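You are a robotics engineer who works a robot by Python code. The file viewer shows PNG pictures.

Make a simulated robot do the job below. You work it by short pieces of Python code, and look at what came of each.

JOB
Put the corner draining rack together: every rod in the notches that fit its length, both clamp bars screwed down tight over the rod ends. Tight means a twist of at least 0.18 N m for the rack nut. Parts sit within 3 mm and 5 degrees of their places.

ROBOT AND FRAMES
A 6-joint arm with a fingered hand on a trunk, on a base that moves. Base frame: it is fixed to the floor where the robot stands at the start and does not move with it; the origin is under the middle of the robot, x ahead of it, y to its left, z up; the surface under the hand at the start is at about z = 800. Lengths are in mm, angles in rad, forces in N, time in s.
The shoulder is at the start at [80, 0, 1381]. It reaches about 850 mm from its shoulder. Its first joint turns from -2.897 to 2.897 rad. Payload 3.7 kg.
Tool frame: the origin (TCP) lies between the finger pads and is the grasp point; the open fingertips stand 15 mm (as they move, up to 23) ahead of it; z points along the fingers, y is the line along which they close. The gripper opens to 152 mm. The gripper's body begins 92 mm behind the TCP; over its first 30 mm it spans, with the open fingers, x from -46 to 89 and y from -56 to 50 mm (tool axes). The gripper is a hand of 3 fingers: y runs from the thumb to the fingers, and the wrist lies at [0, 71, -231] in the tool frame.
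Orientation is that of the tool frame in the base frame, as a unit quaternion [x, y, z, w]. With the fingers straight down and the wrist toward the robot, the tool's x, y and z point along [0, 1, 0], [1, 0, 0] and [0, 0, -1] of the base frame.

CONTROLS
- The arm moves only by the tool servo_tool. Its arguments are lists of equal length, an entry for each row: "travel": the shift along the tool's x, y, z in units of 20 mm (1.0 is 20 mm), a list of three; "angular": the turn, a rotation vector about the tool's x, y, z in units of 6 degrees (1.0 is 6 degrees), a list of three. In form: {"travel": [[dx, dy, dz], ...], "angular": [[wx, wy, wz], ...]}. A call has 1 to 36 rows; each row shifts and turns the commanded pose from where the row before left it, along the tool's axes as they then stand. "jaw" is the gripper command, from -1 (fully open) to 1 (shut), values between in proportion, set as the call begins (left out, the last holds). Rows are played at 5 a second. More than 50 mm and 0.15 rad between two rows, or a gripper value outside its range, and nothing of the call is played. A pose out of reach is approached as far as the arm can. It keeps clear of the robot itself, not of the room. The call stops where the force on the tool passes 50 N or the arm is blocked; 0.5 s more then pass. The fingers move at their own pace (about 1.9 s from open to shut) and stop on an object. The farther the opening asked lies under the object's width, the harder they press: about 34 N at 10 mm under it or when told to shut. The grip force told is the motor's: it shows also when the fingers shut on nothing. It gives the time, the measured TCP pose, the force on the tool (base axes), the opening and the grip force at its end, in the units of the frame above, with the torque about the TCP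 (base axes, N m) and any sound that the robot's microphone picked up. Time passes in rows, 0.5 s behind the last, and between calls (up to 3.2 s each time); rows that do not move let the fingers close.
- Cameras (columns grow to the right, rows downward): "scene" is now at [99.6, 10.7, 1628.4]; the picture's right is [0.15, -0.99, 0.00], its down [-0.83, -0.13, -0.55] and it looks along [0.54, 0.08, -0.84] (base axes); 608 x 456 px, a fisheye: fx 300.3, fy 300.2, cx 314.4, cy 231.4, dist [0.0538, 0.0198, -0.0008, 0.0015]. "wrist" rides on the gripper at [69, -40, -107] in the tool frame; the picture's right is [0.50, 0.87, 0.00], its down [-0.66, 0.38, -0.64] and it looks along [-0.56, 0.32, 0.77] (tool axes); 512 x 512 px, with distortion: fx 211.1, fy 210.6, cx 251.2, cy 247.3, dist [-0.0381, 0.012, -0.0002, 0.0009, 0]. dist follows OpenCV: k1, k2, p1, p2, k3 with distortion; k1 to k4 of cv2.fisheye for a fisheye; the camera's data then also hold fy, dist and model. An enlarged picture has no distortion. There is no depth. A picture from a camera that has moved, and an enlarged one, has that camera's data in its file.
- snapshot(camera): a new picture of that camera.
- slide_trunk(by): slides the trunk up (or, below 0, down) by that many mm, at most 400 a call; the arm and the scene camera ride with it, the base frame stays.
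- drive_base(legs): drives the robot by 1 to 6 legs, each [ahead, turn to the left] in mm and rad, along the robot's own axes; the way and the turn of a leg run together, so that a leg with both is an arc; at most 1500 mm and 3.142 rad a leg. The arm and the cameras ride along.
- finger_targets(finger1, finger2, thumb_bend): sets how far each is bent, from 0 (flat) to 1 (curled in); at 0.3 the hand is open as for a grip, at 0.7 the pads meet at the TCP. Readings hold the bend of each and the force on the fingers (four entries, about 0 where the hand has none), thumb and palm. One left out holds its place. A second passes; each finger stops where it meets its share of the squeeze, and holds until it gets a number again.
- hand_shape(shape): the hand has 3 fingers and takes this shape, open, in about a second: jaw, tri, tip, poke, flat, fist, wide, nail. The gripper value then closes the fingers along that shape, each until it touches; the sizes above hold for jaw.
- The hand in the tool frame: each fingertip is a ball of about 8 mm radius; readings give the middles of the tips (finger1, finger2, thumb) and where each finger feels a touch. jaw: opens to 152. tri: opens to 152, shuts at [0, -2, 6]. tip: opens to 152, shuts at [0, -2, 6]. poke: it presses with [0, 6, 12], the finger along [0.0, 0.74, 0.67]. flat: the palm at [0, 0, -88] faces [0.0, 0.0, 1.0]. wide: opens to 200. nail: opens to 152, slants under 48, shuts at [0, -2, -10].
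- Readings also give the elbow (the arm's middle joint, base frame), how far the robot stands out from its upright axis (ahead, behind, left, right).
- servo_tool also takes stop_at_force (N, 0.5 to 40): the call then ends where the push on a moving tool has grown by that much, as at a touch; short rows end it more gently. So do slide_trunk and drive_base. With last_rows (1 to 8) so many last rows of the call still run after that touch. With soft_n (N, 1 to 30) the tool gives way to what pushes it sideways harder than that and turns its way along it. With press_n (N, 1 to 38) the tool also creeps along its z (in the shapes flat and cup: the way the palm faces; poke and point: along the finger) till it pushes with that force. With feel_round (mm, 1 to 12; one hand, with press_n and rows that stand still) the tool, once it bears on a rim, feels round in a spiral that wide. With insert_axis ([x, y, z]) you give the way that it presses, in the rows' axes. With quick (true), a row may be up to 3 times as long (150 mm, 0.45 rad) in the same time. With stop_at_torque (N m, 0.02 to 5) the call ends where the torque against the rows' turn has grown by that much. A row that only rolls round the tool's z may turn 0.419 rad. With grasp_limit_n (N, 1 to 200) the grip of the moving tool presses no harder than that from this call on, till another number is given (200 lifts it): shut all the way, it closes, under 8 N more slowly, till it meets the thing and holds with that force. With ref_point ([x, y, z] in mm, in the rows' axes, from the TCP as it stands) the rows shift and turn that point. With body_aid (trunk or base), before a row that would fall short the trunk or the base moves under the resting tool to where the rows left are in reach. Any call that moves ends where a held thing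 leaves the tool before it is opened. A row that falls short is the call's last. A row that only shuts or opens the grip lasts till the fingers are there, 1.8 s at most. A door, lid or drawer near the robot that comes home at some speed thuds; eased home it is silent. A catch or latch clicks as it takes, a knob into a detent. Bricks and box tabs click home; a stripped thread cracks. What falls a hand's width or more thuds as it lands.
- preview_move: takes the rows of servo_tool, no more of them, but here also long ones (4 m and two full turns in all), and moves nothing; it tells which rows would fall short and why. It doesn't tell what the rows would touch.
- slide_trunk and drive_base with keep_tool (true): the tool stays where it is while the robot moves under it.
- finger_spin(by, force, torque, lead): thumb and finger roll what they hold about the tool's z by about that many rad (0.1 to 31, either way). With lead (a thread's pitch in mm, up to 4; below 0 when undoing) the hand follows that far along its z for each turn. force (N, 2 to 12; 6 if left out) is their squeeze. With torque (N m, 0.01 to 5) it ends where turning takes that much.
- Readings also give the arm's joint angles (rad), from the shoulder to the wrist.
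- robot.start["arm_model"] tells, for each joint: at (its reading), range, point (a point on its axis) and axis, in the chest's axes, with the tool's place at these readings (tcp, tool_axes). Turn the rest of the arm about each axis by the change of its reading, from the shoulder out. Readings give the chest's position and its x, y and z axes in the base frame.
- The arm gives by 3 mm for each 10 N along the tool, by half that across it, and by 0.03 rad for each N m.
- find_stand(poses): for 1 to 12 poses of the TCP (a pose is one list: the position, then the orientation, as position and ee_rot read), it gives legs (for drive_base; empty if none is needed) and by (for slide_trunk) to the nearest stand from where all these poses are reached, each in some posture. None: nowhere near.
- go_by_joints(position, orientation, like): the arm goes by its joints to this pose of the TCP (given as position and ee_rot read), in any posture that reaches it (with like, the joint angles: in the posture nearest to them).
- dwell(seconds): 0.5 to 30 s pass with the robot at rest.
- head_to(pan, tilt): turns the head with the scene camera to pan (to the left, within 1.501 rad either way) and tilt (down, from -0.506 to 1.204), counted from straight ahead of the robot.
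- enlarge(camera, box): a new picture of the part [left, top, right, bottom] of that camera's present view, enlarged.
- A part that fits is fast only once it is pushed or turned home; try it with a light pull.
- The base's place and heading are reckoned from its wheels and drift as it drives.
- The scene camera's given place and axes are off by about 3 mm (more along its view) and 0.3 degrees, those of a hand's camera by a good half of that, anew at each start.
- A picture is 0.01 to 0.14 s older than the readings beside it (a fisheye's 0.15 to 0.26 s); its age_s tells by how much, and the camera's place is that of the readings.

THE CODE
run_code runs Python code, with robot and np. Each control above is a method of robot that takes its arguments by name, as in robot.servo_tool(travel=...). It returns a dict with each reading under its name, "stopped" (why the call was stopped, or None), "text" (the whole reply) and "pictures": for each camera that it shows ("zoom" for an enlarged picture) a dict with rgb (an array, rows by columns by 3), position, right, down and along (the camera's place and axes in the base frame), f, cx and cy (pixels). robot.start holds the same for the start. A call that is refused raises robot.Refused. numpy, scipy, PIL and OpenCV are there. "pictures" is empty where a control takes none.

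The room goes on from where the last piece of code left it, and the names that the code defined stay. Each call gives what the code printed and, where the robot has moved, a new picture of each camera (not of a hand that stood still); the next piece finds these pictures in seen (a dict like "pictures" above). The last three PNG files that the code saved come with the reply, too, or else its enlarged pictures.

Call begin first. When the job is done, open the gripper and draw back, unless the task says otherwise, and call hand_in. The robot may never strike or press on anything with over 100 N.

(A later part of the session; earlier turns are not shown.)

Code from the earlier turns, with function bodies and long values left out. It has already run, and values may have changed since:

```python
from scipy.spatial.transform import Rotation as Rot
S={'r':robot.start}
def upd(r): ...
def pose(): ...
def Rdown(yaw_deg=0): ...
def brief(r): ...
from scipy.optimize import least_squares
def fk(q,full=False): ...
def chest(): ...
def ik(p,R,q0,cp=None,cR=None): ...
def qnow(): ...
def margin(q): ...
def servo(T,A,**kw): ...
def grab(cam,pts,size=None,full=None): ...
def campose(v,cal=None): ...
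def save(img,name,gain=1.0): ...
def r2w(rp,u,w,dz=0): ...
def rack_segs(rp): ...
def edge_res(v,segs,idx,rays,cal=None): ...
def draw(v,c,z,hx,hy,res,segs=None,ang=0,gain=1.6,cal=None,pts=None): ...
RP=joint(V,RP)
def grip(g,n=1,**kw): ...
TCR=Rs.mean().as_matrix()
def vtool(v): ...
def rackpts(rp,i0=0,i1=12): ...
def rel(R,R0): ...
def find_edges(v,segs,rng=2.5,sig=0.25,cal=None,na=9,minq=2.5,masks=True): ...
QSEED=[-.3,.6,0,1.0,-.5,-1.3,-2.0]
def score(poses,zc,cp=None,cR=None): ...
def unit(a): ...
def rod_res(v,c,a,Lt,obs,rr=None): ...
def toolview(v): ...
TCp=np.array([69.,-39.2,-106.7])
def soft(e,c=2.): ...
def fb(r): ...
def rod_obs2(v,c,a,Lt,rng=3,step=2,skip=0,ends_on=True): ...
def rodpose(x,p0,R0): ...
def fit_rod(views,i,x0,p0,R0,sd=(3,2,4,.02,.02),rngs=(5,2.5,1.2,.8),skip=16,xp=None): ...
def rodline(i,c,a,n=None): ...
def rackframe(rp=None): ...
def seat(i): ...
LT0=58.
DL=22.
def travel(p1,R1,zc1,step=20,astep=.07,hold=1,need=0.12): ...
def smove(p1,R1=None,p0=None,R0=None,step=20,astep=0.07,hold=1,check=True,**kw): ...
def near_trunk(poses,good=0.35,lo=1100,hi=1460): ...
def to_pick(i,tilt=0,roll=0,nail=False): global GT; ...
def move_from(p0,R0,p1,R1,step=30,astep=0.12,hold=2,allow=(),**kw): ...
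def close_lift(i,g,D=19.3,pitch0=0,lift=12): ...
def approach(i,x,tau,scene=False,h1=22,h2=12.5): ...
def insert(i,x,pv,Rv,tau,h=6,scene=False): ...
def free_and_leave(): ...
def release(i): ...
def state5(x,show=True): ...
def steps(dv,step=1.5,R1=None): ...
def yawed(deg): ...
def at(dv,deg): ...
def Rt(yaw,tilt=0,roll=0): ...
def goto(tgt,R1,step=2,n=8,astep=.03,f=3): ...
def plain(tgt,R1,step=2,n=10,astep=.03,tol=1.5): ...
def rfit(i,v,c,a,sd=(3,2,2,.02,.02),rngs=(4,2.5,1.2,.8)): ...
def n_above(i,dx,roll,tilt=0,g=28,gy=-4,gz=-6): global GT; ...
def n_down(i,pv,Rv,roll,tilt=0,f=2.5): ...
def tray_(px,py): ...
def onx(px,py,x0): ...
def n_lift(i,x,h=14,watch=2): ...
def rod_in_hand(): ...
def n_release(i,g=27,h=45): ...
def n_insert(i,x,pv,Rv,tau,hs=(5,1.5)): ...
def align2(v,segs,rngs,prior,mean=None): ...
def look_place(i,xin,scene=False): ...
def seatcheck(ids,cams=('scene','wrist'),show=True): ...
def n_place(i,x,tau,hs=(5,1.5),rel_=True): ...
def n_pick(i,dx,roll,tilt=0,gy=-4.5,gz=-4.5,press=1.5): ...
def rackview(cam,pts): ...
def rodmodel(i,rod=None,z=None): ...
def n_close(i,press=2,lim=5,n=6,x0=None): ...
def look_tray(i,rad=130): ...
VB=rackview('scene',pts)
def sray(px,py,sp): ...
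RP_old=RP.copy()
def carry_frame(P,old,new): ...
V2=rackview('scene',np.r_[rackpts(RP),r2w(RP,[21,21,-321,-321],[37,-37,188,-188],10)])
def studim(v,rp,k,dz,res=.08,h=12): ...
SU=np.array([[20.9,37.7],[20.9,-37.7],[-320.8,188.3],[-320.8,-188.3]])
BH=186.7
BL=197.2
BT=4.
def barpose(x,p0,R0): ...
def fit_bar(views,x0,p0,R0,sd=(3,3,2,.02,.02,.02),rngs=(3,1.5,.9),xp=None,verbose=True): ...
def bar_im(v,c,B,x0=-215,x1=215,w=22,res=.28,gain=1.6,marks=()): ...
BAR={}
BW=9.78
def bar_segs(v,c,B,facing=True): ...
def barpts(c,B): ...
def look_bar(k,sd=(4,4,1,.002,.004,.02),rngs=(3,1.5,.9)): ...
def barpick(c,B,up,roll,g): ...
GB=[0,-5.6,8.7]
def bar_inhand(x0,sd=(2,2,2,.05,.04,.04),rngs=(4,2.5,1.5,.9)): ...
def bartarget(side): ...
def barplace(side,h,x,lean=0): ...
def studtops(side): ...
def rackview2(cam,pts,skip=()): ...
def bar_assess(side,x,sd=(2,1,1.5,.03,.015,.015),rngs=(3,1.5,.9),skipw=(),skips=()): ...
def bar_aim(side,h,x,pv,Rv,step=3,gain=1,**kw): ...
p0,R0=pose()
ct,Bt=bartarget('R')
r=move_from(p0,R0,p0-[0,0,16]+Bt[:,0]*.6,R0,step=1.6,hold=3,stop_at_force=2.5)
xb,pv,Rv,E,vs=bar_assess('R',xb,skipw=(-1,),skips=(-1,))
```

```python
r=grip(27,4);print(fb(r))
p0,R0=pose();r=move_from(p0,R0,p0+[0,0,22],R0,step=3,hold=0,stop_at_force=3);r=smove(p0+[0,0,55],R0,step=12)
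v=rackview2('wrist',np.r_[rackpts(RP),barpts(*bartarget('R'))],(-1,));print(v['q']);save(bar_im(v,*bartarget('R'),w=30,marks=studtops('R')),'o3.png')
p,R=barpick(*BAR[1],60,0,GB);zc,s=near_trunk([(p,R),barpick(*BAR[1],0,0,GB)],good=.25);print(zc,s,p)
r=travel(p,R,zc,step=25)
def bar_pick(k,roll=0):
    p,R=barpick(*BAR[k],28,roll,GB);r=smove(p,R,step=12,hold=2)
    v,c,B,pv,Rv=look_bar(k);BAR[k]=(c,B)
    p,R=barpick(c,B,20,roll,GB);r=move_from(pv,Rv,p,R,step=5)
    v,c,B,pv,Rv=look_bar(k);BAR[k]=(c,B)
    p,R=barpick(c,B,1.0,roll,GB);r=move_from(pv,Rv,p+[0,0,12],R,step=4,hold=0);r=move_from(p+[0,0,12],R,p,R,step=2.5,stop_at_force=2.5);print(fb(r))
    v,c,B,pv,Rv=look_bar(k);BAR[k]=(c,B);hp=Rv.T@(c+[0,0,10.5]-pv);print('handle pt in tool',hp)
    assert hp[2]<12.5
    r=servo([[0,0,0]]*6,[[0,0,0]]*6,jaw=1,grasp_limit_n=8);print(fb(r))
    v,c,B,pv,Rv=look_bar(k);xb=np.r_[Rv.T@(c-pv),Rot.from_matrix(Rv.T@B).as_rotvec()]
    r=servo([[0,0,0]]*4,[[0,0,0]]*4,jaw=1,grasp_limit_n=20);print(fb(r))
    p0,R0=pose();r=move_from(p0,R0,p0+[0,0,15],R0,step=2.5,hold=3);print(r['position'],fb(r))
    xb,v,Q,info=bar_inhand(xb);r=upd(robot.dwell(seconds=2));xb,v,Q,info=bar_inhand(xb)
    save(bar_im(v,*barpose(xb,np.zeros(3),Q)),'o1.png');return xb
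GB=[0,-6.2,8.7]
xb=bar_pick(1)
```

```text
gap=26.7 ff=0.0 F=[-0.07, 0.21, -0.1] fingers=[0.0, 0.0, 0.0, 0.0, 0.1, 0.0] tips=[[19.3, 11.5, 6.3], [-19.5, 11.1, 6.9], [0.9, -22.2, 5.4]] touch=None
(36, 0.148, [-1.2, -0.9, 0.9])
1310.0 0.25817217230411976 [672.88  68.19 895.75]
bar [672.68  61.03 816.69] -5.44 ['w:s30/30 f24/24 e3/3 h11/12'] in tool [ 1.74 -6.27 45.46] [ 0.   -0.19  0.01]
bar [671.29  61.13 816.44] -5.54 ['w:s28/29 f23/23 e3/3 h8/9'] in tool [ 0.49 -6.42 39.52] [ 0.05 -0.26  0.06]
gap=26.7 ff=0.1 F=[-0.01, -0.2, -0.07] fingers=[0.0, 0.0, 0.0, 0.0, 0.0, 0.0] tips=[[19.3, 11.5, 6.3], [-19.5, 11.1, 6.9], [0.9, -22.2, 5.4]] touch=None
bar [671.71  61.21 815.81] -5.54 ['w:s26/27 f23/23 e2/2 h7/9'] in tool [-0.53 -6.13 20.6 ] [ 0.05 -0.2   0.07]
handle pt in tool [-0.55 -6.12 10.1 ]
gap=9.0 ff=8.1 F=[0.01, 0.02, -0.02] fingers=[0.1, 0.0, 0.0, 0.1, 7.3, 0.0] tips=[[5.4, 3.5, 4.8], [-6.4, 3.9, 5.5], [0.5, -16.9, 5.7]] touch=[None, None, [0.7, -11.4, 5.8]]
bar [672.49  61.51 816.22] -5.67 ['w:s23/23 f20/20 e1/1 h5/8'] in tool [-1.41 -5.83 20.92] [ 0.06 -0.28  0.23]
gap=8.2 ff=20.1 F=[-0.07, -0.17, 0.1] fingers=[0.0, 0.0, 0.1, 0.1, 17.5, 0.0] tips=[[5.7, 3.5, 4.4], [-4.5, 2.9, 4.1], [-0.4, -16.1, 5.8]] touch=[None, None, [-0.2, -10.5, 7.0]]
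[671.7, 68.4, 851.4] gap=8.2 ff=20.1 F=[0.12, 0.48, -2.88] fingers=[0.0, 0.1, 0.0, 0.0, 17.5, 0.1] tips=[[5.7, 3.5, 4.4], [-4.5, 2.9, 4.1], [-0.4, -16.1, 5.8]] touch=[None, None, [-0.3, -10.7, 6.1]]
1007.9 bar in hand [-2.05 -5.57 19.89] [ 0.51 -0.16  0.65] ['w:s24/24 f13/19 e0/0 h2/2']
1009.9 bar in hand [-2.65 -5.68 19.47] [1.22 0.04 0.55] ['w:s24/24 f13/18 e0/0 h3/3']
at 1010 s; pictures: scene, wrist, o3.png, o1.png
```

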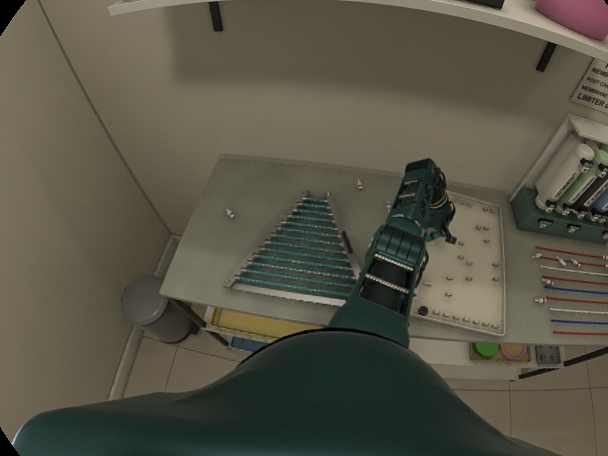

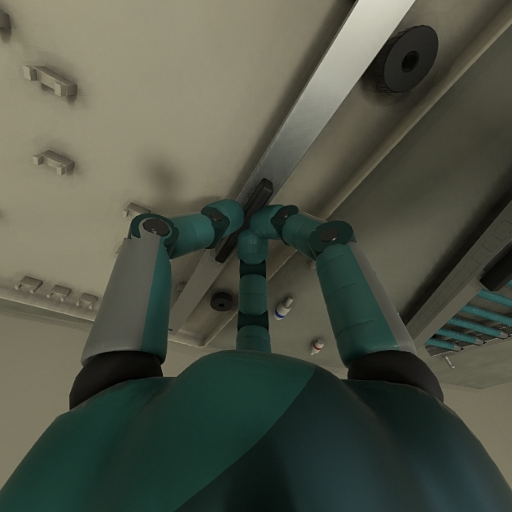

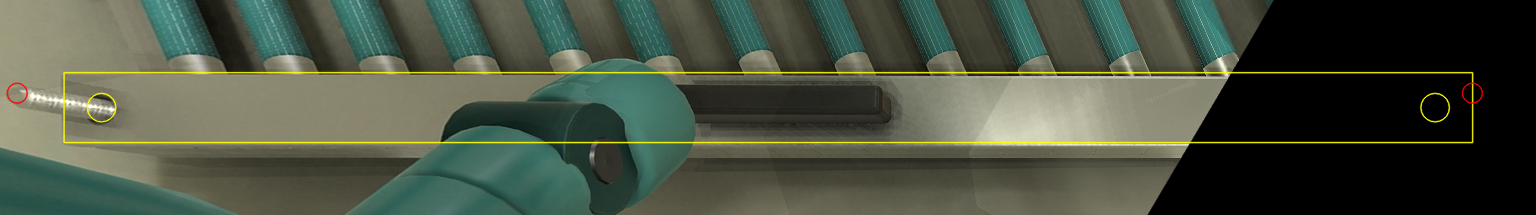

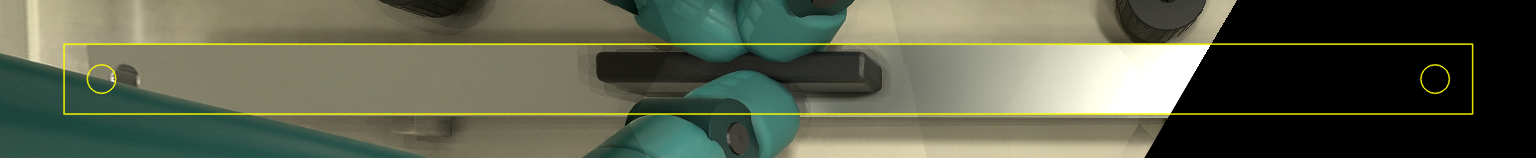

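```python
def bar_inhand2(x0,sd=(1.5,2,1.5,.03,.04,.04)):
    p,R=pose();v=toolview(grab('wrist',barpts(*barpose(x0,p,R)),size=125));f=dict(v['full']);Q=Rdown(90);f['position']=Q@TCp;f['right'],f['down'],f['along']=(Q@TCR).T;v['full']=f;best=None
    for dp in (0,.5,-.5,1,-1,1.5,-1.5,2.2,-2.2):
        x1=np.array(x0,float);x1[4]+=np.radians(dp);x,sdv,info=fit_bar([v],x1,np.zeros(3),Q,sd=sd,rngs=(2.5,1.5,.9))
        n={t[0]:int(t[1:].split('/')[0]) for t in info[0][2:].split()};s_=n['s']+n['f']+3*n['h']+2*n['e']
        if best is None or s_>best[0]: best=(s_,x,info)
    _,x,info=best;print(S['r']['clock'],'bar in hand',x[:3],np.degrees(x[3:]),info);save(bar_im(v,*barpose(x,np.zeros(3),Q)),'o2.png');return x
xb[3]=0;xb=bar_inhand2(xb)
p0,R0=pose();r=smove(np.r_[p0[:2],918],step=7);assert r['position'][2]>912
xb=bar_inhand2(xb)
zc,s=near_trunk([barplace('L',0,xb),barplace('L',70,xb)],good=.3,hi=1470);print(zc,s,barplace('L',68,xb)[0])
r=travel(*barplace('L',68,xb),zc,step=14,astep=.04,hold=2);print(brief(r),fb(r))
xb=bar_inhand2(xb)
r=smove(*barplace('L',42,xb),step=6,hold=3)
xb,pv,Rv,E,vs=bar_assess('L',xb,skipw=(-1,),skips=(-1,))
```

```text
1009.9 bar in hand [-2.68 -5.64 19.75] [0.21 0.94 0.22] ['w:s25/25 f18/18 e1/1 h6/8']
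1013.0 bar in hand [-2.75 -5.58 20.1 ] [0.07 0.94 0.21] ['w:s24/24 f9/12 e1/1 h5/8']
1250.0 -0.031090612371739296 [600.13 517.24 916.77]
Traceback (most recent call last):
  File "code163", line 12, in <module>
    r=travel(*barplace('L',68,xb),zc,step=14,astep=.04,hold=2);print(brief(r),fb(r))
  File "code49", line 33, in travel
    if sc_<=0.04: raise RuntimeError(f'no way {opts} {max(opts2)}')
                  ^^^^^^^^^^^^^^^^^^^^^^^^^^^^^^^^^^^^^^^^^^^^^^^^^
RuntimeError: no way [(np.float64(-0.12007038180354339), 0), (np.float64(-0.1171058812642126), 1), (np.float64(-0.2541145336581752), 0.5), (np.float64(-0.03666283134375018), 0.25), (np.float64(-0.19579378380427012), 0.75)] (np.float64(-0.07395715941519349), 1370.2, 0, 1)
at 1013 s; pictures: scene, wrist, o2.png
```

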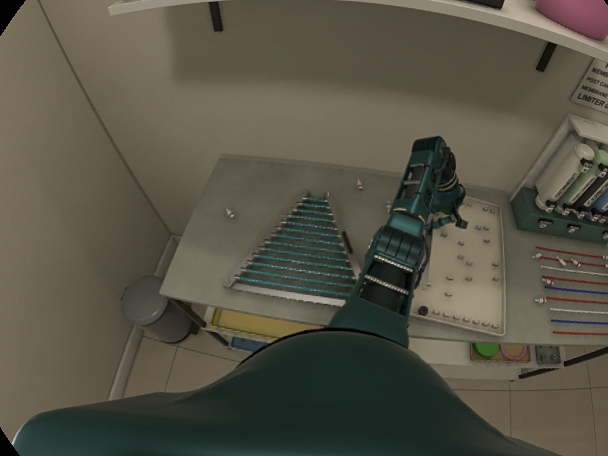

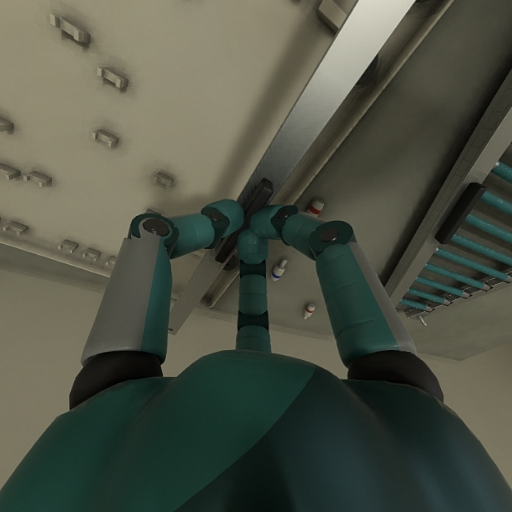

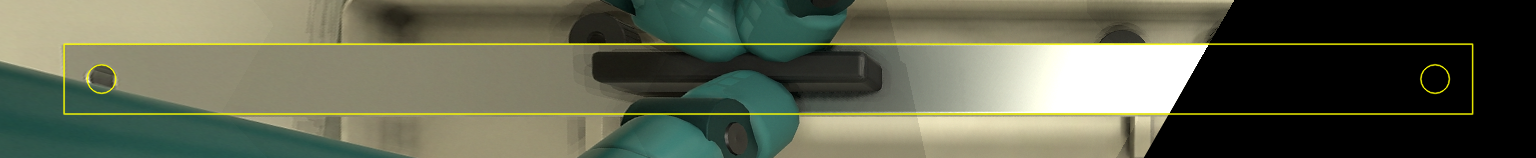

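```python
cp,cR=chest();p0,R0=pose();p1,R1=barplace('L',58,xb)
np.set_printoptions(linewidth=200)
for name,(p,R) in [('now',(p0,R0)),('1/4',(p0*.75+p1*.25,Rt(80))),('mid',((p0+p1)/2,Rt(77))),('3/4',(p0*.25+p1*.75,Rt(73))),('L58',(p1,R1)),('L42',barplace('L',42,xb)),('L23',barplace('L',23,xb)),('L0',barplace('L',0,xb))]:
    print(name,p.round(),[(z,round(float(score([(p,R)],z)),2)) for z in range(1180,1481,30)])
for z in (1220,1250,1280):
    q,e=ik(*barplace('L',23,xb),qnow(),np.r_[cp[:2],z],cR);print(z,q,e)
```

```text
now [673.  69. 920.] [(1180, 0.09), (1210, 0.14), (1240, 0.2), (1270, 0.26), (1300, 0.33), (1330, 0.41), (1360, 0.4), (1390, 0.28), (1420, -0.02), (1450, -0.07), (1480, -0.13)]
1/4 [655. 181. 917.] [(1180, -0.18), (1210, -0.12), (1240, -0.06), (1270, 0.01), (1300, 0.07), (1330, 0.14), (1360, 0.22), (1390, 0.3), (1420, 0.4), (1450, 0.21), (1480, -0.05)]
mid [637. 293. 913.] [(1180, -0.27), (1210, -0.26), (1240, -0.25), (1270, -0.21), (1300, -0.13), (1330, -0.05), (1360, 0.03), (1390, 0.12), (1420, 0.23), (1450, 0.29), (1480, -0.03)]
3/4 [618. 405. 910.] [(1180, -0.24), (1210, -0.21), (1240, -0.19), (1270, -0.17), (1300, -0.15), (1330, -0.11), (1360, -0.05), (1390, 0.05), (1420, 0.22), (1450, -0.04), (1480, -0.09)]
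L58 [600. 517. 907.] [(1180, -0.19), (1210, -0.13), (1240, -0.07), (1270, -0.05), (1300, -0.03), (1330, -0.01), (1360, -0.02), (1390, -0.06), (1420, -0.1), (1450, -0.15), (1480, -0.2)]
L42 [600. 517. 891.] [(1180, -0.16), (1210, -0.1), (1240, -0.06), (1270, -0.04), (1300, -0.02), (1330, -0.01), (1360, -0.04), (1390, -0.08), (1420, -0.13), (1450, -0.18), (1480, -0.23)]
L23 [600. 517. 872.] [(1180, -0.12), (1210, -0.07), (1240, -0.05), (1270, -0.02), (1300, 0.0), (1330, -0.03), (1360, -0.07), (1390, -0.11), (1420, -0.16), (1450, -0.21), (1480, -0.27)]
L0 [600. 517. 849.] [(1180, -0.08), (1210, -0.05), (1240, -0.03), (1270, -0.01), (1300, -0.02), (1330, -0.06), (1360, -0.1), (1390, -0.15), (1420, -0.2), (1450, -0.25), (1480, -0.31)]
1220 [-0.53  1.35  0.    0.03 -0.43 -1.99 -0.68] 0.06307200093424473
1250 [-0.53  1.3   0.    0.03 -0.42 -1.93 -0.65] 0.04140798572573558
1280 [-0.53  1.14  0.    0.3  -0.44 -2.01 -0.69] 0.023915838588961708
at 1013 s; pictures: none, as the robot has not moved
```

```python
print(qnow(),QSEED)
zs=range(1180,1481,30)
for roll in (-6,-10,-14):
    P=[(barplace('L',h,xb)[0],barplace('L',h,xb)[1]@Rot.from_euler('x',roll,degrees=True).as_matrix()) for h in (0,45)]
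    print('roll',roll,[(z,round(float(score(P,z)),2)) for z in zs])
for dy in (60,120,180):
    P=[barplace('L',h,xb) for h in (0,45)]
    print('base dy',dy,[(z,round(float(score(P,z,cp+[-.05*dy,dy,0],cR)),2)) for z in zs])
p,R=barplace('L',23,xb);Rf=R@Rot.from_euler('z',180,degrees=True).as_matrix()
for z in (1220,1300,1380):
  for seed in ([-.4,.9,0,1,.7,-1.5,2],[-.4,.9,0,1,.7,-1.5,-2.9],[-.4,.9,0,1,0.7,-1,2.8],[-.4,.9,0,1,-2.5,.5,0]):
    q,e=ik(p,Rf,seed,np.r_[cp[:2],z],cR);print(z,q,round(e,3))
```

```text
[ 0.29  0.9   0.    0.9  -0.69 -1.65 -1.83] [-0.3, 0.6, 0, 1.0, -0.5, -1.3, -2.0]
roll -6 [(1180, -0.14), (1210, -0.12), (1240, -0.11), (1270, -0.07), (1300, -0.01), (1330, -0.04), (1360, -0.03), (1390, -0.08), (1420, -0.13), (1450, -0.19), (1480, -0.25)]
roll -10 [(1180, -0.18), (1210, -0.16), (1240, -0.15), (1270, -0.1), (1300, -0.04), (1330, -0.07), (1360, 0.01), (1390, -0.04), (1420, -0.09), (1450, -0.15), (1480, -0.21)]
roll -14 [(1180, -0.22), (1210, -0.21), (1240, -0.18), (1270, -0.13), (1300, -0.05), (1330, -0.09), (1360, -0.01), (1390, 0.11), (1420, -0.05), (1450, -0.11), (1480, -0.18)]
base dy 60 [(1180, -0.17), (1210, -0.14), (1240, -0.12), (1270, -0.09), (1300, -0.05), (1330, -0.07), (1360, -0.02), (1390, -0.06), (1420, -0.12), (1450, -0.17), (1480, -0.24)]
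base dy 120 [(1180, -0.23), (1210, -0.21), (1240, -0.19), (1270, -0.16), (1300, -0.1), (1330, -0.03), (1360, -0.07), (1390, 0.02), (1420, -0.05), (1450, -0.11), (1480, -0.18)]
base dy 180 [(1180, -0.28), (1210, -0.26), (1240, -0.24), (1270, -0.2), (1300, -0.12), (1330, -0.03), (1360, -0.08), (1390, 0.02), (1420, -0.01), (1450, -0.07), (1480, -0.13)]
1220 [-0.35  0.66  0.    1.57  0.48 -1.67  2.51] 0.0
1220 [-0.44  0.61  0.    1.73  0.19 -1.63 -3.  ] 0.785
1220 [-0.35  0.66  0.    1.57  0.48 -1.67  2.51] 0.0
1220 [-0.41  0.27  0.    1.78 -2.73  0.96 -0.69] 0.616
1300 [-0.35  0.56  0.    1.42  0.48 -1.46  2.4 ] 0.0
1300 [-0.63  0.44  0.    1.51 -0.23 -1.17 -3.  ] 0.777
1300 [-0.35  0.56  0.    1.42  0.48 -1.46  2.4 ] 0.0
1300 [-0.4   0.33  0.    1.52 -2.71  0.96 -0.76] 0.436
1380 [-0.35  0.52  0.    1.18  0.51 -1.21  2.27] 0.0
1380 [-0.67  0.44  0.    1.14 -0.41 -0.8  -3.  ] 0.705
1380 [-0.35  0.52  0.    1.18  0.51 -1.21  2.27] 0.0
1380 [-0.39  0.48  0.    1.13 -2.66  0.96 -0.87] 0.225
at 1013 s; pictures: none, as the robot has not moved
```

```python
def mscore(q,zc):
    m=margin(q);el=zc+fk(q,True)[2][2][2];return min(m[4]*2,m[2]*.6,m[5]*3,m[1],(el-900)/150)
def spin_ok(p,zc,yaws,q=None):
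    q=qnow() if q is None else q;best=9
    for y in yaws:
        q,e=ik(np.array(p,float),Rt(y),q,np.r_[cp[:2],zc],cR)
        if e>2e-3: return -e,y
        best=min(best,mscore(q,zc))
    return best,None
res=[]
for p in ([520,270,905],[560,270,905],[600,270,905],[560,150,905],[600,120,905],[540,400,905],[480,270,905]):
    for zc in (1400,1440,1478):
        s,y=spin_ok(p,zc,np.linspace(85,-111,10));res.append((round(float(s),2),p,zc,y))
for t in sorted(res,key=lambda t:-t[0])[:10]: print(t)
print(S['r']['trunk travel left (down, up)'],S['r']['chest position'])
```

```text
(-0.0, [560, 270, 905], 1478, np.float64(-2.1111111111111143))
(-0.0, [560, 150, 905], 1478, np.float64(-2.1111111111111143))
(0.0, [540, 400, 905], 1478, None)
(-0.01, [600, 270, 905], 1440, np.float64(-2.1111111111111143))
(-0.01, [600, 120, 905], 1400, np.float64(-2.1111111111111143))
(-0.01, [480, 270, 905], 1478, np.float64(63.22222222222222))
(-0.02, [600, 270, 905], 1400, np.float64(63.22222222222222))
(-0.03, [600, 270, 905], 1478, np.float64(41.44444444444444))
(-0.04, [600, 120, 905], 1440, np.float64(19.666666666666657))
(-0.04, [480, 270, 905], 1400, np.float64(85.0))
[-671.0, 169.0] [63.6, 265.6, 1310.2]
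at 1013 s; pictures: none, as the robot has not moved
```

```python
for p,zc in (([600,200,910],1440),([560,270,910],1470),([600,120,910],1420),([640,200,910],1400)):
    print(p,zc)
    for roll in (-15,-8,0,8,15):
        q=qnow();row=[]
        for y in np.linspace(85,-111,10):
            q,e=ik(np.array(p,float),Rt(y,0,roll),q,np.r_[cp[:2],zc],cR);row.append(round(float(mscore(q,zc)),2) if e<2e-3 else -1)
        print('  roll',roll,row)
```

```text
[600, 200, 910] 1440
  roll -15 [0.68, 0.43, 0.16, -1, -1, -1, 0.02, 0.26, 0.54, 0.68]
  roll -8 [0.67, 0.38, 0.11, -1, -1, -1, -1, 0.21, 0.5, 0.69]
  roll 0 [0.64, 0.35, 0.15, 0.16, -1, -1, -1, -1, -1, -1]
  roll 8 [0.6, 0.37, -1, -1, -1, -1, -1, -1, -1, -1]
  roll 15 [0.53, -1, -1, -1, -1, -1, -1, -1, -1, -1]
[560, 270, 910] 1470
  roll -15 [0.62, 0.33, 0.08, -1, -1, -1, 0.12, 0.38, 0.68, 0.75]
  roll -8 [0.57, 0.25, -1, -1, -1, -1, 0.04, 0.31, 0.64, 0.73]
  roll 0 [0.52, 0.19, -1, -1, -1, -1, 0.0, 0.24, 0.59, 0.72]
  roll 8 [0.47, 0.18, 0.15, -1, -1, -1, -1, -1, -1, -1]
  roll 15 [0.43, 0.25, -1, -1, -1, -1, -1, -1, -1, -1]
[600, 120, 910] 1420
  roll -15 [0.65, 0.52, 0.23, -1, -1, -1, -1, 0.11, 0.38, 0.65]
  roll -8 [0.67, 0.48, 0.2, -1, -1, -1, -1, 0.09, 0.34, 0.64]
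  roll 0 [0.67, 0.46, 0.23, 0.18, -1, -1, -1, -1, -1, -1]
  roll 8 [0.64, 0.46, -1, -1, -1, -1, -1, -1, -1, -1]
  roll 15 [0.6, 0.32, -1, -1, -1, -1, -1, -1, -1, -1]
[640, 200, 910] 1400
  roll -15 [0.6, 0.37, 0.11, -1, -1, -1, -1, 0.22, 0.51, 0.61]
  roll -8 [0.6, 0.35, 0.12, -1, -1, -1, 0.02, 0.21, 0.48, 0.63]
  roll 0 [0.57, 0.37, -1, -1, -1, -1, -1, -1, -1, -1]
  roll 8 [0.52, 0.13, -1, -1, -1, -1, -1, -1, -1, -1]
  roll 15 [0.44, -1, -1, -1, -1, -1, -1, -1, 0.12, -1]
at 1013 s; pictures: none, as the robot has not moved
```

```python
res=[]
YW=np.linspace(85,-111,15)
def rollof(y,rm,y0): return rm*max(0,np.cos(np.radians(np.clip((y-y0)*1.05,-90,90))))**.8
for p in ([520,270,900],[560,270,900],[600,270,900],[640,270,900]):
  for zc in (1400,1440,1475):
    for rm in (-22,-30):
        q=qnow();best=9
        for y in YW:
            q,e=ik(np.array(p,float),Rt(y,0,rollof(y,rm,-5)),q,np.r_[cp[:2],zc],cR)
            if e>2e-3: best=-e;break
            best=min(best,mscore(q,zc))
        res.append((round(float(best),2),p,zc,rm,round(y)))
for t in sorted(res,key=lambda t:-t[0])[:8]: print(t)
```

```text
(0.44, [600, 270, 900], 1475, -30, -111)
(0.34, [640, 270, 900], 1440, -30, -111)
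(0.3, [560, 270, 900], 1475, -30, -111)
(0.28, [600, 270, 900], 1475, -22, -111)
(0.21, [640, 270, 900], 1440, -22, -111)
(0.19, [520, 270, 900], 1475, -30, -111)
(0.17, [600, 270, 900], 1440, -30, -111)
(0.11, [560, 270, 900], 1475, -22, -111)
at 1013 s; pictures: none, as the robot has not moved
```

```python
r=travel(np.array([640,160,912.]),Rt(84),1390,step=14,astep=.04);print(brief(r))
r=travel(np.array([600,270,905.]),Rt(84),1468,step=14,astep=.04);print(brief(r),S['r']['chest position'])
p0,R0=pose();n=70;s_=(1-np.cos(np.linspace(0,np.pi,n+1)))/2*.5+np.linspace(0,1,n+1)*.5
Rs=[Rt(84+(-111-84)*s,0,rollof(84+(-111-84)*s,-27,-5)) for s in s_];Rs[0]=R0
q=qnow();ms=[]
for R in Rs[::5]:
    q,e=ik(p0,R,q,*chest());ms.append(round(float(mscore(q,chest()[0][2])),2) if e<2e-3 else -1)
print(ms);assert min(ms)>.15
A=[(Rot.from_matrix(Ra.T@Rb).as_rotvec()/np.radians(6)).tolist() for Ra,Rb in zip(Rs,Rs[1:])];print(np.linalg.norm(A,axis=1).max())
for k in (0,35):
    r=servo([[0,0,0]]*35,A[k:k+35]);print(brief(r),r['joint angles'],[r[k_] for k_ in r if 'out of reach' in k_])
    if r['stopped'] or any('out of reach' in k_ for k_ in r): break
print(fb(r),rel(pose()[1],Rs[-1]))
xb=bar_inhand2(xb)
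```

```text
t=1017.3 pos=[641.6, 160.0, 911.0] q=[0.052, 0.999, -0.004, 0.002] F=[0.0, 0.0, -2.6] T=[0.03, 0.0, 0.01] gap=8.2 ff=19.8 stop=None
t=1021.7 pos=[599.3, 270.0, 905.2] q=[0.051, 0.999, 0.001, -0.002] F=[0.1, -0.5, -1.5] T=[0.01, -0.02, 0.01] gap=8.2 ff=20.1 stop=None [64.1, 265.5, 1468.0]
[0.52, 0.52, 0.51, 0.4, 0.32, 0.28, 0.27, 0.29, 0.34, 0.42, 0.54, 0.57, 0.57, 0.62, 0.66]
0.5991418757403311
t=1029.2 pos=[599.1, 270.1, 905.5] q=[0.764, 0.601, 0.146, 0.182] F=[0.0, 0.4, -1.6] T=[0.03, 0.01, 0.01] gap=8.3 ff=20.0 stop=None [0.031, 0.356, 0.0, 1.279, 0.063, -1.854, 0.269] []
t=1036.7 pos=[598.9, 270.1, 905.1] q=[0.983, -0.184, 0.002, 0.001] F=[0.3, 0.2, -2.7] T=[0.01, 0.0, 0.03] gap=8.3 ff=20.1 stop=None [0.204, 0.426, 0.0, 1.14, 0.686, -1.424, 1.731] []
gap=8.3 ff=20.1 F=[0.3, 0.2, -2.7] fingers=[0.1, 0.1, 0.0, 0.0, 18.6, 0.0] tips=[[4.7, 2.5, 4.7], [-4.5, 2.9, 4.1], [-0.4, -16.1, 5.8]] touch=[None, None, [0.6, -10.7, 6.4]] [-0.15 -0.2  -0.2 ]
1036.7 bar in hand [-2.94 -5.76 19.99] [0.   2.54 0.14] ['w:s15/17 f5/11 e0/0 h7/8']
at 1037 s; pictures: scene, wrist, o2.png
```

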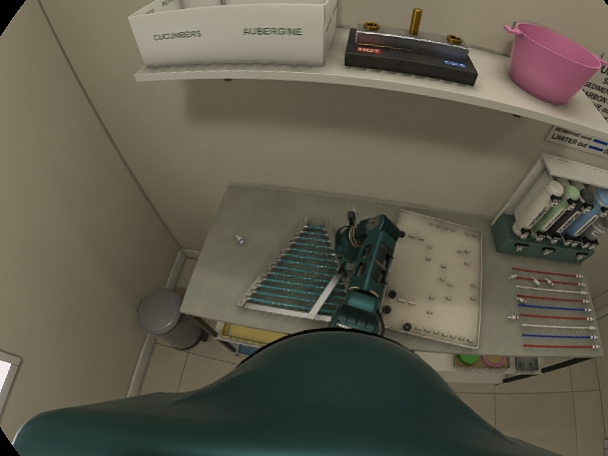

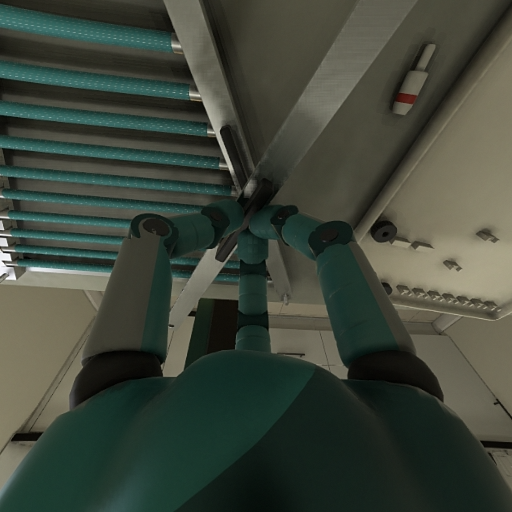

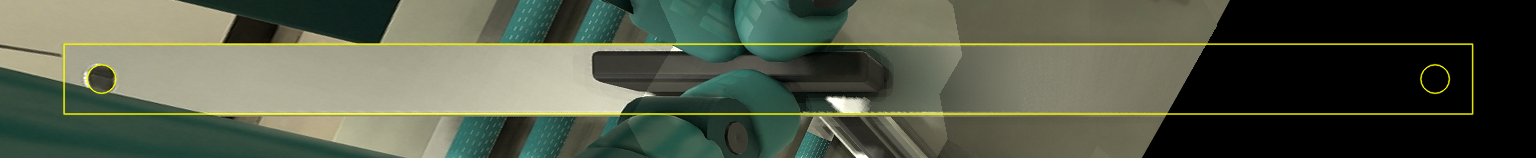

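```python
FLIP={'L':True,'R':False}
def bartarget(side):
    f,n=(SU[0],SU[2]) if side=='L' else (SU[1],SU[3]);F_,N_=r2w(RP,*f,4.3),r2w(RP,*n,4.3)
    ax=unit(N_-F_)*(-1 if FLIP[side] else 1);z=np.array([0,0,-1.]);return (F_+N_)/2,np.column_stack([ax,np.cross(z,ax),z])
QNEG=list(QSEED);QPOS=[-.35,.56,0,1.42,.48,-1.46,2.4];QSEED=QPOS
print([(z,round(float(score([barplace('L',0,xb),barplace('L',60,xb)],z)),2)) for z in range(1240,1481,40)])
r=travel(*barplace('L',58,xb),1400,step=14,astep=.04,hold=2);print(brief(r),fb(r))
xb=bar_inhand2(xb)
r=smove(*barplace('L',40,xb),step=6,hold=3)
def bar_assess(side,x,sd=(2,1,1.5,.03,.015,.015),rngs=(3,1.5,.9),skipw=(),skips=()):
    p,R=pose();c,B=barpose(x,p,R);pts=np.r_[rackpts(RP),barpts(c,B)]
    vs=[rackview2('wrist',pts,skipw),rackview2('scene',pts,skips)];pv,Rv=vtool(vs[0])
    x,sdv,info=fit_bar(vs,x,pv,Rv,sd=sd,rngs=rngs);c,B=barpose(x,pv,Rv);ct,Bt=bartarget(side)
    E=np.array([Bt.T@(c+B@[sg*BH,0,BT]-ct)-[sg*BH,0,BT] for sg in (-1,1)]);E[:,2]*=-1
    print([v['q'] for v in vs],'inhand',x[:3],np.degrees(x[3:]),info);print('   -x hole (along, lateral, h)',E[0],' +x hole',E[1])
    ims=[]
    for v in vs:
        ims.append(bar_im(v,c,B,marks=studtops(side),w=30))
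    ims.append(np.hstack([bar_im(vs[0],c,B,-205,-165,14,.08,marks=studtops(side)),bar_im(vs[1],c,B,-205,-165,14,.08,marks=studtops(side)),bar_im(vs[1],c,B,165,207.9,14,.08,marks=studtops(side))]))
    n=min(i.shape[1] for i in ims);save(np.vstack([i[:,:n] for i in ims]),'o1.png')
    return x,pv,Rv,E,vs
xb,pv,Rv,E,vs=bar_assess('L',xb,skipw=(-1,),skips=(-1,))
save(np.hstack([draw(v,r2w(RP,-150,0),RP[3],190,220,.5,segs=v['segs'],ang=RP[2],gain=1.8) for v in vs]),'o3.png')
```

```text
[(1240, 0.26), (1280, 0.36), (1320, 0.47), (1360, 0.58), (1400, 0.54), (1440, 0.36), (1480, -0.05)]
t=1043.2 pos=[604.7, 503.7, 905.3] q=[0.983, -0.182, -0.022, -0.004] F=[-0.1, 0.0, -2.2] T=[-0.02, -0.02, 0.02] gap=8.3 ff=20.0 stop=None gap=8.3 ff=20.0 F=[0.06, 0.24, -2.61] fingers=[0.0, 0.0, 0.0, 0.0, 18.5, 0.0] tips=[[4.7, 2.5, 4.7], [-4.5, 2.9, 4.1], [-0.4, -16.1, 5.8]] touch=[None, None, [0.2, -10.5, 5.8]]
1043.2 bar in hand [-3.15 -5.7  20.3 ] [0.16 2.74 0.15] ['w:s11/11 f10/18 e1/1 h8/8']
[(20, 0.047, [-0.9, -0.3, -0.5]), (29, 0.136, [0.9, 4.3, 5.9])] inhand [-6.39 -6.33 19.71] [1.12 3.56 0.41] ['w:s4/7 f2/5 e1/1 h3/4', 's:s12/16 f0/6 e1/1 h9/14']
   -x hole (along, lateral, h) [-5.2  -0.87 37.9 ]  +x hole [-5.26 -0.63 44.28]
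at 1045 s; pictures: scene, wrist, o2.png, o1.png, o3.png
```

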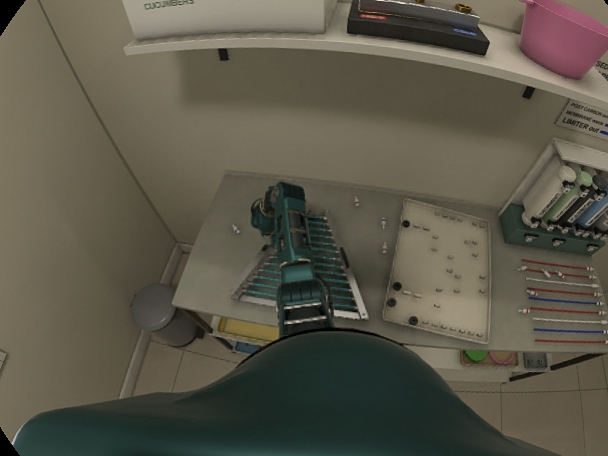

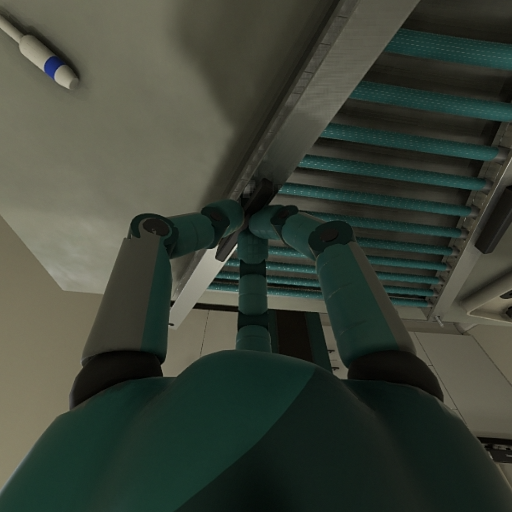

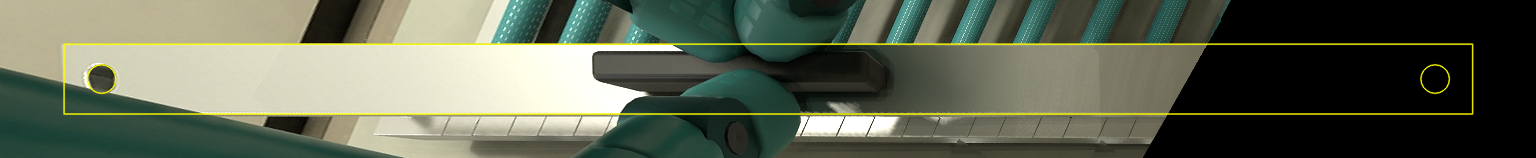

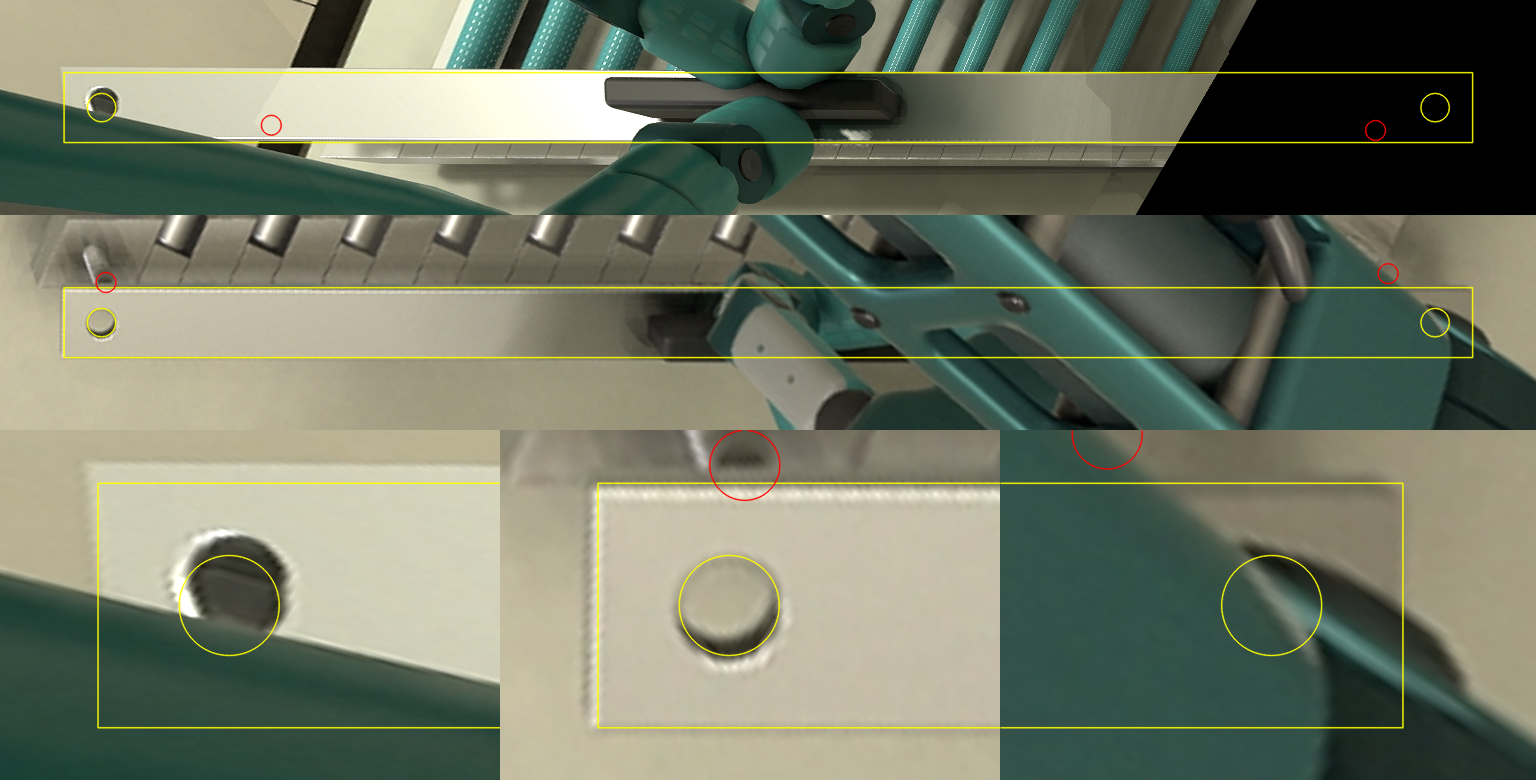

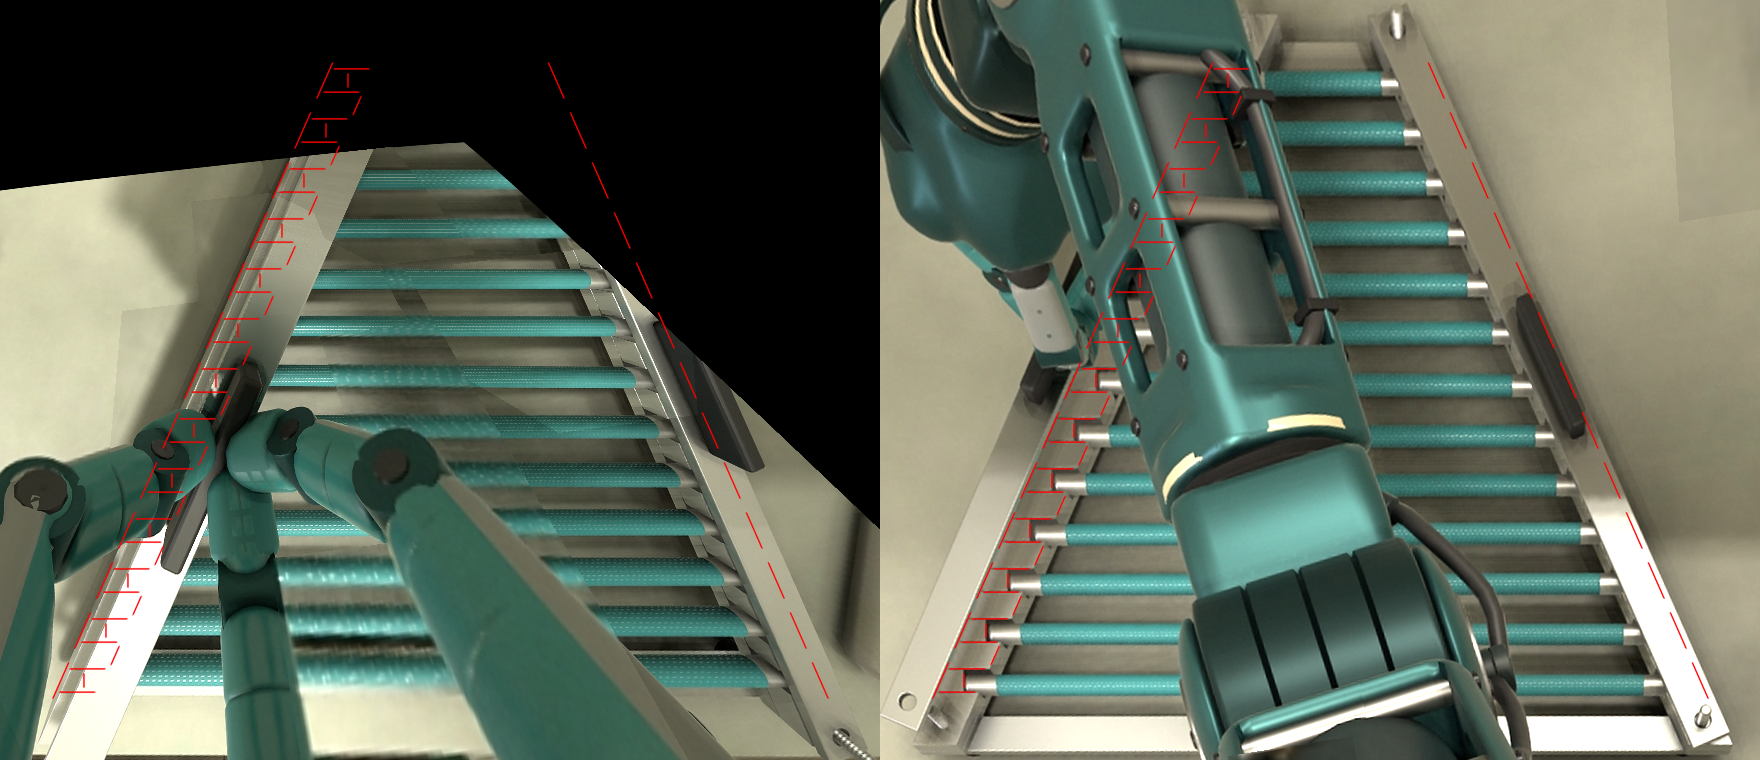

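```python
RODX={}
_RP=RP.copy();RP[:]=RP_old;F=rackframe()
for i in range(13):
    RODX[i]=fit_rod([VB],i,np.zeros(5),seat(i),F,sd=(2,.7,.1,.006,.001),rngs=(2.5,1.2,.8),skip=0)[0]
RP[:]=_RP
print(np.array([RODX[i] for i in range(13)])[:,:2].round(2).tolist());print(RP)
```

```text
[[0.38, -1.14], [0.48, -1.2], [0.54, -1.12], [0.52, -1.1], [-0.94, -0.13], [0.54, -1.12], [-0.78, -0.24], [-0.05, 0.51], [-0.52, 0.0], [0.36, -0.17], [-1.18, 0.01], [-0.44, 0.08], [-1.31, 0.6]]
[756.45 405.57   0.05 824.41  25.    46.28  11.    11.62  11.6  -10.1 ]
at 1045 s; pictures: none, as the robot has not moved
```

```python
def rodnomial(i): return rodpose(RODX[i],seat(i),rackframe())
def left_segs():
    x0,y0,th,z,pt,w0,dw,g,wo,wi=RP;k=dw/pt;segs,kinds=rack_segs(RP);out=[s for s,kk in zip(segs,kinds) if kk[1]==1]
    for i in range(13):
        for e in (1,-1):
            ue=-i*pt+e*g/2;wc=w0-ue*k;out.append(r2w(RP,[ue,ue],[wc+wo-3.6,wc+wo-.8]))
    return np.array(out)
def hidden(v,segs,c,B,m=1.0):
    p=B.T@(campose(v)[0]-c);h=np.zeros(len(segs),bool)
    for t in (0,.5,1):
        Q=((segs[:,0]*(1-t)+segs[:,1]*t)-c)@B
        for z in (0,BT):
            X=p+(Q-p)*((z-p[2])/(Q[:,2:]-p[2]));h|=(np.abs(X[:,0])<BL+m)&(np.abs(X[:,1])<BW+m)
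    return h
def bar_joint(side,x,sd=(1.5,.7,1,.03,.012,.008),rngs=(2.2,1.3,.9),vs=None,show=True):
    p,R=pose();c,B=barpose(x,p,R);pts=np.r_[rackpts(RP),barpts(c,B),np.concatenate([rodline(i,*rodnomial(i)) for i in range(0,13,2)])]
    if vs is None:
        vs=[grab('wrist',pts,size=125),grab('scene',pts,size=100)];vs[0]['adj']=np.zeros(6);vs[1]['adj']=SADJ.copy()
    x=np.array(x,float);xp=x.copy();W={'s':.55,'f':.25,'e':.6,'h':.7};LS=left_segs()
    for rg in rngs:
        c,B=barpose(x,*vtool(vs[0]));ob=[]
        for v in vs:
            sg=LS[~hidden(v,LS,c,B)];idx,rays,s=find_edges(v,sg,rg);sl,K=bar_segs(v,c,B);bi,br,s=find_edges(v,c+sl@B.T,rg,minq=3)
            ro={i:rod_obs2(v,*rodnomial(i),LT0+DL*i,max(rg,1.3),step=14) for i in range(13)};ro={i:o for i,o in ro.items() if len(o[0])>=3}
            ob.append((sg,idx,rays,sl,K,bi,br,np.array([W[k] for k in K[bi]]),ro))
        def res(z):
            vs[0]['adj']=z[:6];vs[1]['adj']=z[6:12];c,B=barpose(z[12:],*vtool(vs[0]));out=[]
            for v,(sg,idx,rays,sl,K,bi,br,w,ro) in zip(vs,ob):
                E=[rod_res(v,*rodnomial(i),LT0+DL*i,o,4.89) for i,o in ro.items()]
                out.append((edge_res(v,sg,idx,rays),edge_res(v,c+sl@B.T,bi,br),np.concatenate([e[0] for e in E]),np.concatenate([e[1] for e in E])))
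            return out
        def f(z):
            out=[z[:3]/.002,z[3:6]/1.2,(z[6:9]-SADJ[:3])/.003,(z[9:12]-SADJ[3:])/1.5,(z[12:]-xp)/np.array(sd)]
            for v,o,(e0,e1,e2,e3) in zip(vs,ob,res(z)):
                k=max(1,rg)*(1 if v['cam']=='wrist' else 1.4)
                out+=[soft(e0/(.14*k),2)*.8,soft(e1/(.12*k),2)*o[7],soft(e2/(.35*k),2)*.35,soft(e3/(.4*k),2)]
            return np.concatenate(out)
        o=least_squares(f,np.r_[vs[0]['adj'],vs[1]['adj'],x],x_scale=([.002]*3+[1]*3)*2+[1,1,1,.01,.005,.005],max_nfev=25);rs=res(o.x);x=o.x[12:]
    pv,Rv=vtool(vs[0]);c,B=barpose(x,pv,Rv);ct,Bt=bartarget(side)
    E=np.array([Bt.T@(c+B@[sg*BH,0,BT]-ct)-[sg*BH,0,BT] for sg in (-1,1)]);E[:,2]*=-1
    for v,ob_,(e0,e1,e2,e3) in zip(vs,ob,rs):
        K=ob_[4][ob_[5]];print(v['cam'],v['adj'][3:],np.degrees(v['adj'][:3]),f'rail {(np.abs(e0)<.25).sum()}/{len(e0)} rods {len(e2)} med {np.median(np.abs(e2)):.2f} ends',e3.round(1).tolist(),' '.join(f"{k}{(np.abs(e1[K==k])<.25).sum()}/{(K==k).sum()}" for k in 'sfeh'))
    print('inhand',x[:3],np.degrees(x[3:]),'\n   -x hole (along, lateral, h)',E[0],' +x hole',E[1])
    if show:
        ims=[bar_im(v,c,B,marks=studtops(side),w=30) for v in vs]
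        ims.append(np.hstack([bar_im(vs[0],c,B,-205,-165,14,.08,marks=studtops(side)),bar_im(vs[1],c,B,-205,-165,14,.08,marks=studtops(side)),bar_im(vs[1],c,B,165,207.9,14,.08,marks=studtops(side))]))
        n=min(i.shape[1] for i in ims);save(np.vstack([i[:,:n] for i in ims]),'o1.png')
    return x,pv,Rv,E,vs
SADJ=np.r_[V2['adj'][:3],.5,4.4,0];print(np.degrees(SADJ[:3]))
xb=np.r_[-3.15,-5.7,20.3,np.radians([.16,2.8,.15])]
xb,pv,Rv,E,vs=bar_joint('L',xb,rngs=(3,2,1.3,.9))
save(np.hstack([draw(v,r2w(RP,-150,100),RP[3],190,110,.3,segs=left_segs(),ang=RP[2],gain=1.8) for v in vs]),'o3.png')
```

```text
[-0.05 -0.27  0.2 ]
wrist [-1.37  2.23 -0.49] [ 0.09 -0.01  0.06] rail 24/24 rods 216 med 0.15 ends [-0.1, -0.1, 0.0, 0.0, -0.1, 0.2, 0.4, 0.4, 0.4] s12/13 f3/15 e0/0 h9/9
scene [0.15 5.87 1.22] [-0.06 -0.15  0.14] rail 17/18 rods 190 med 0.09 ends [-0.2, -0.3, -0.2, 0.1, 0.0, 0.0, -0.0, -1.2, 0.2, 0.1, 0.1, -0.2, -0.1, 0.2, 0.1, 0.1, 0.1, -0.2, 0.3, -0.1, 0.1] s12/18 f4/6 e0/1 h8/12
inhand [-5.34 -5.46 21.02] [-0.33  3.14  0.23] 
   -x hole (along, lateral, h) [-5.4  -1.15 37.68]  +x hole [-5.42 -3.02 41.59]
at 1045 s; pictures: o1.png, o3.png
```

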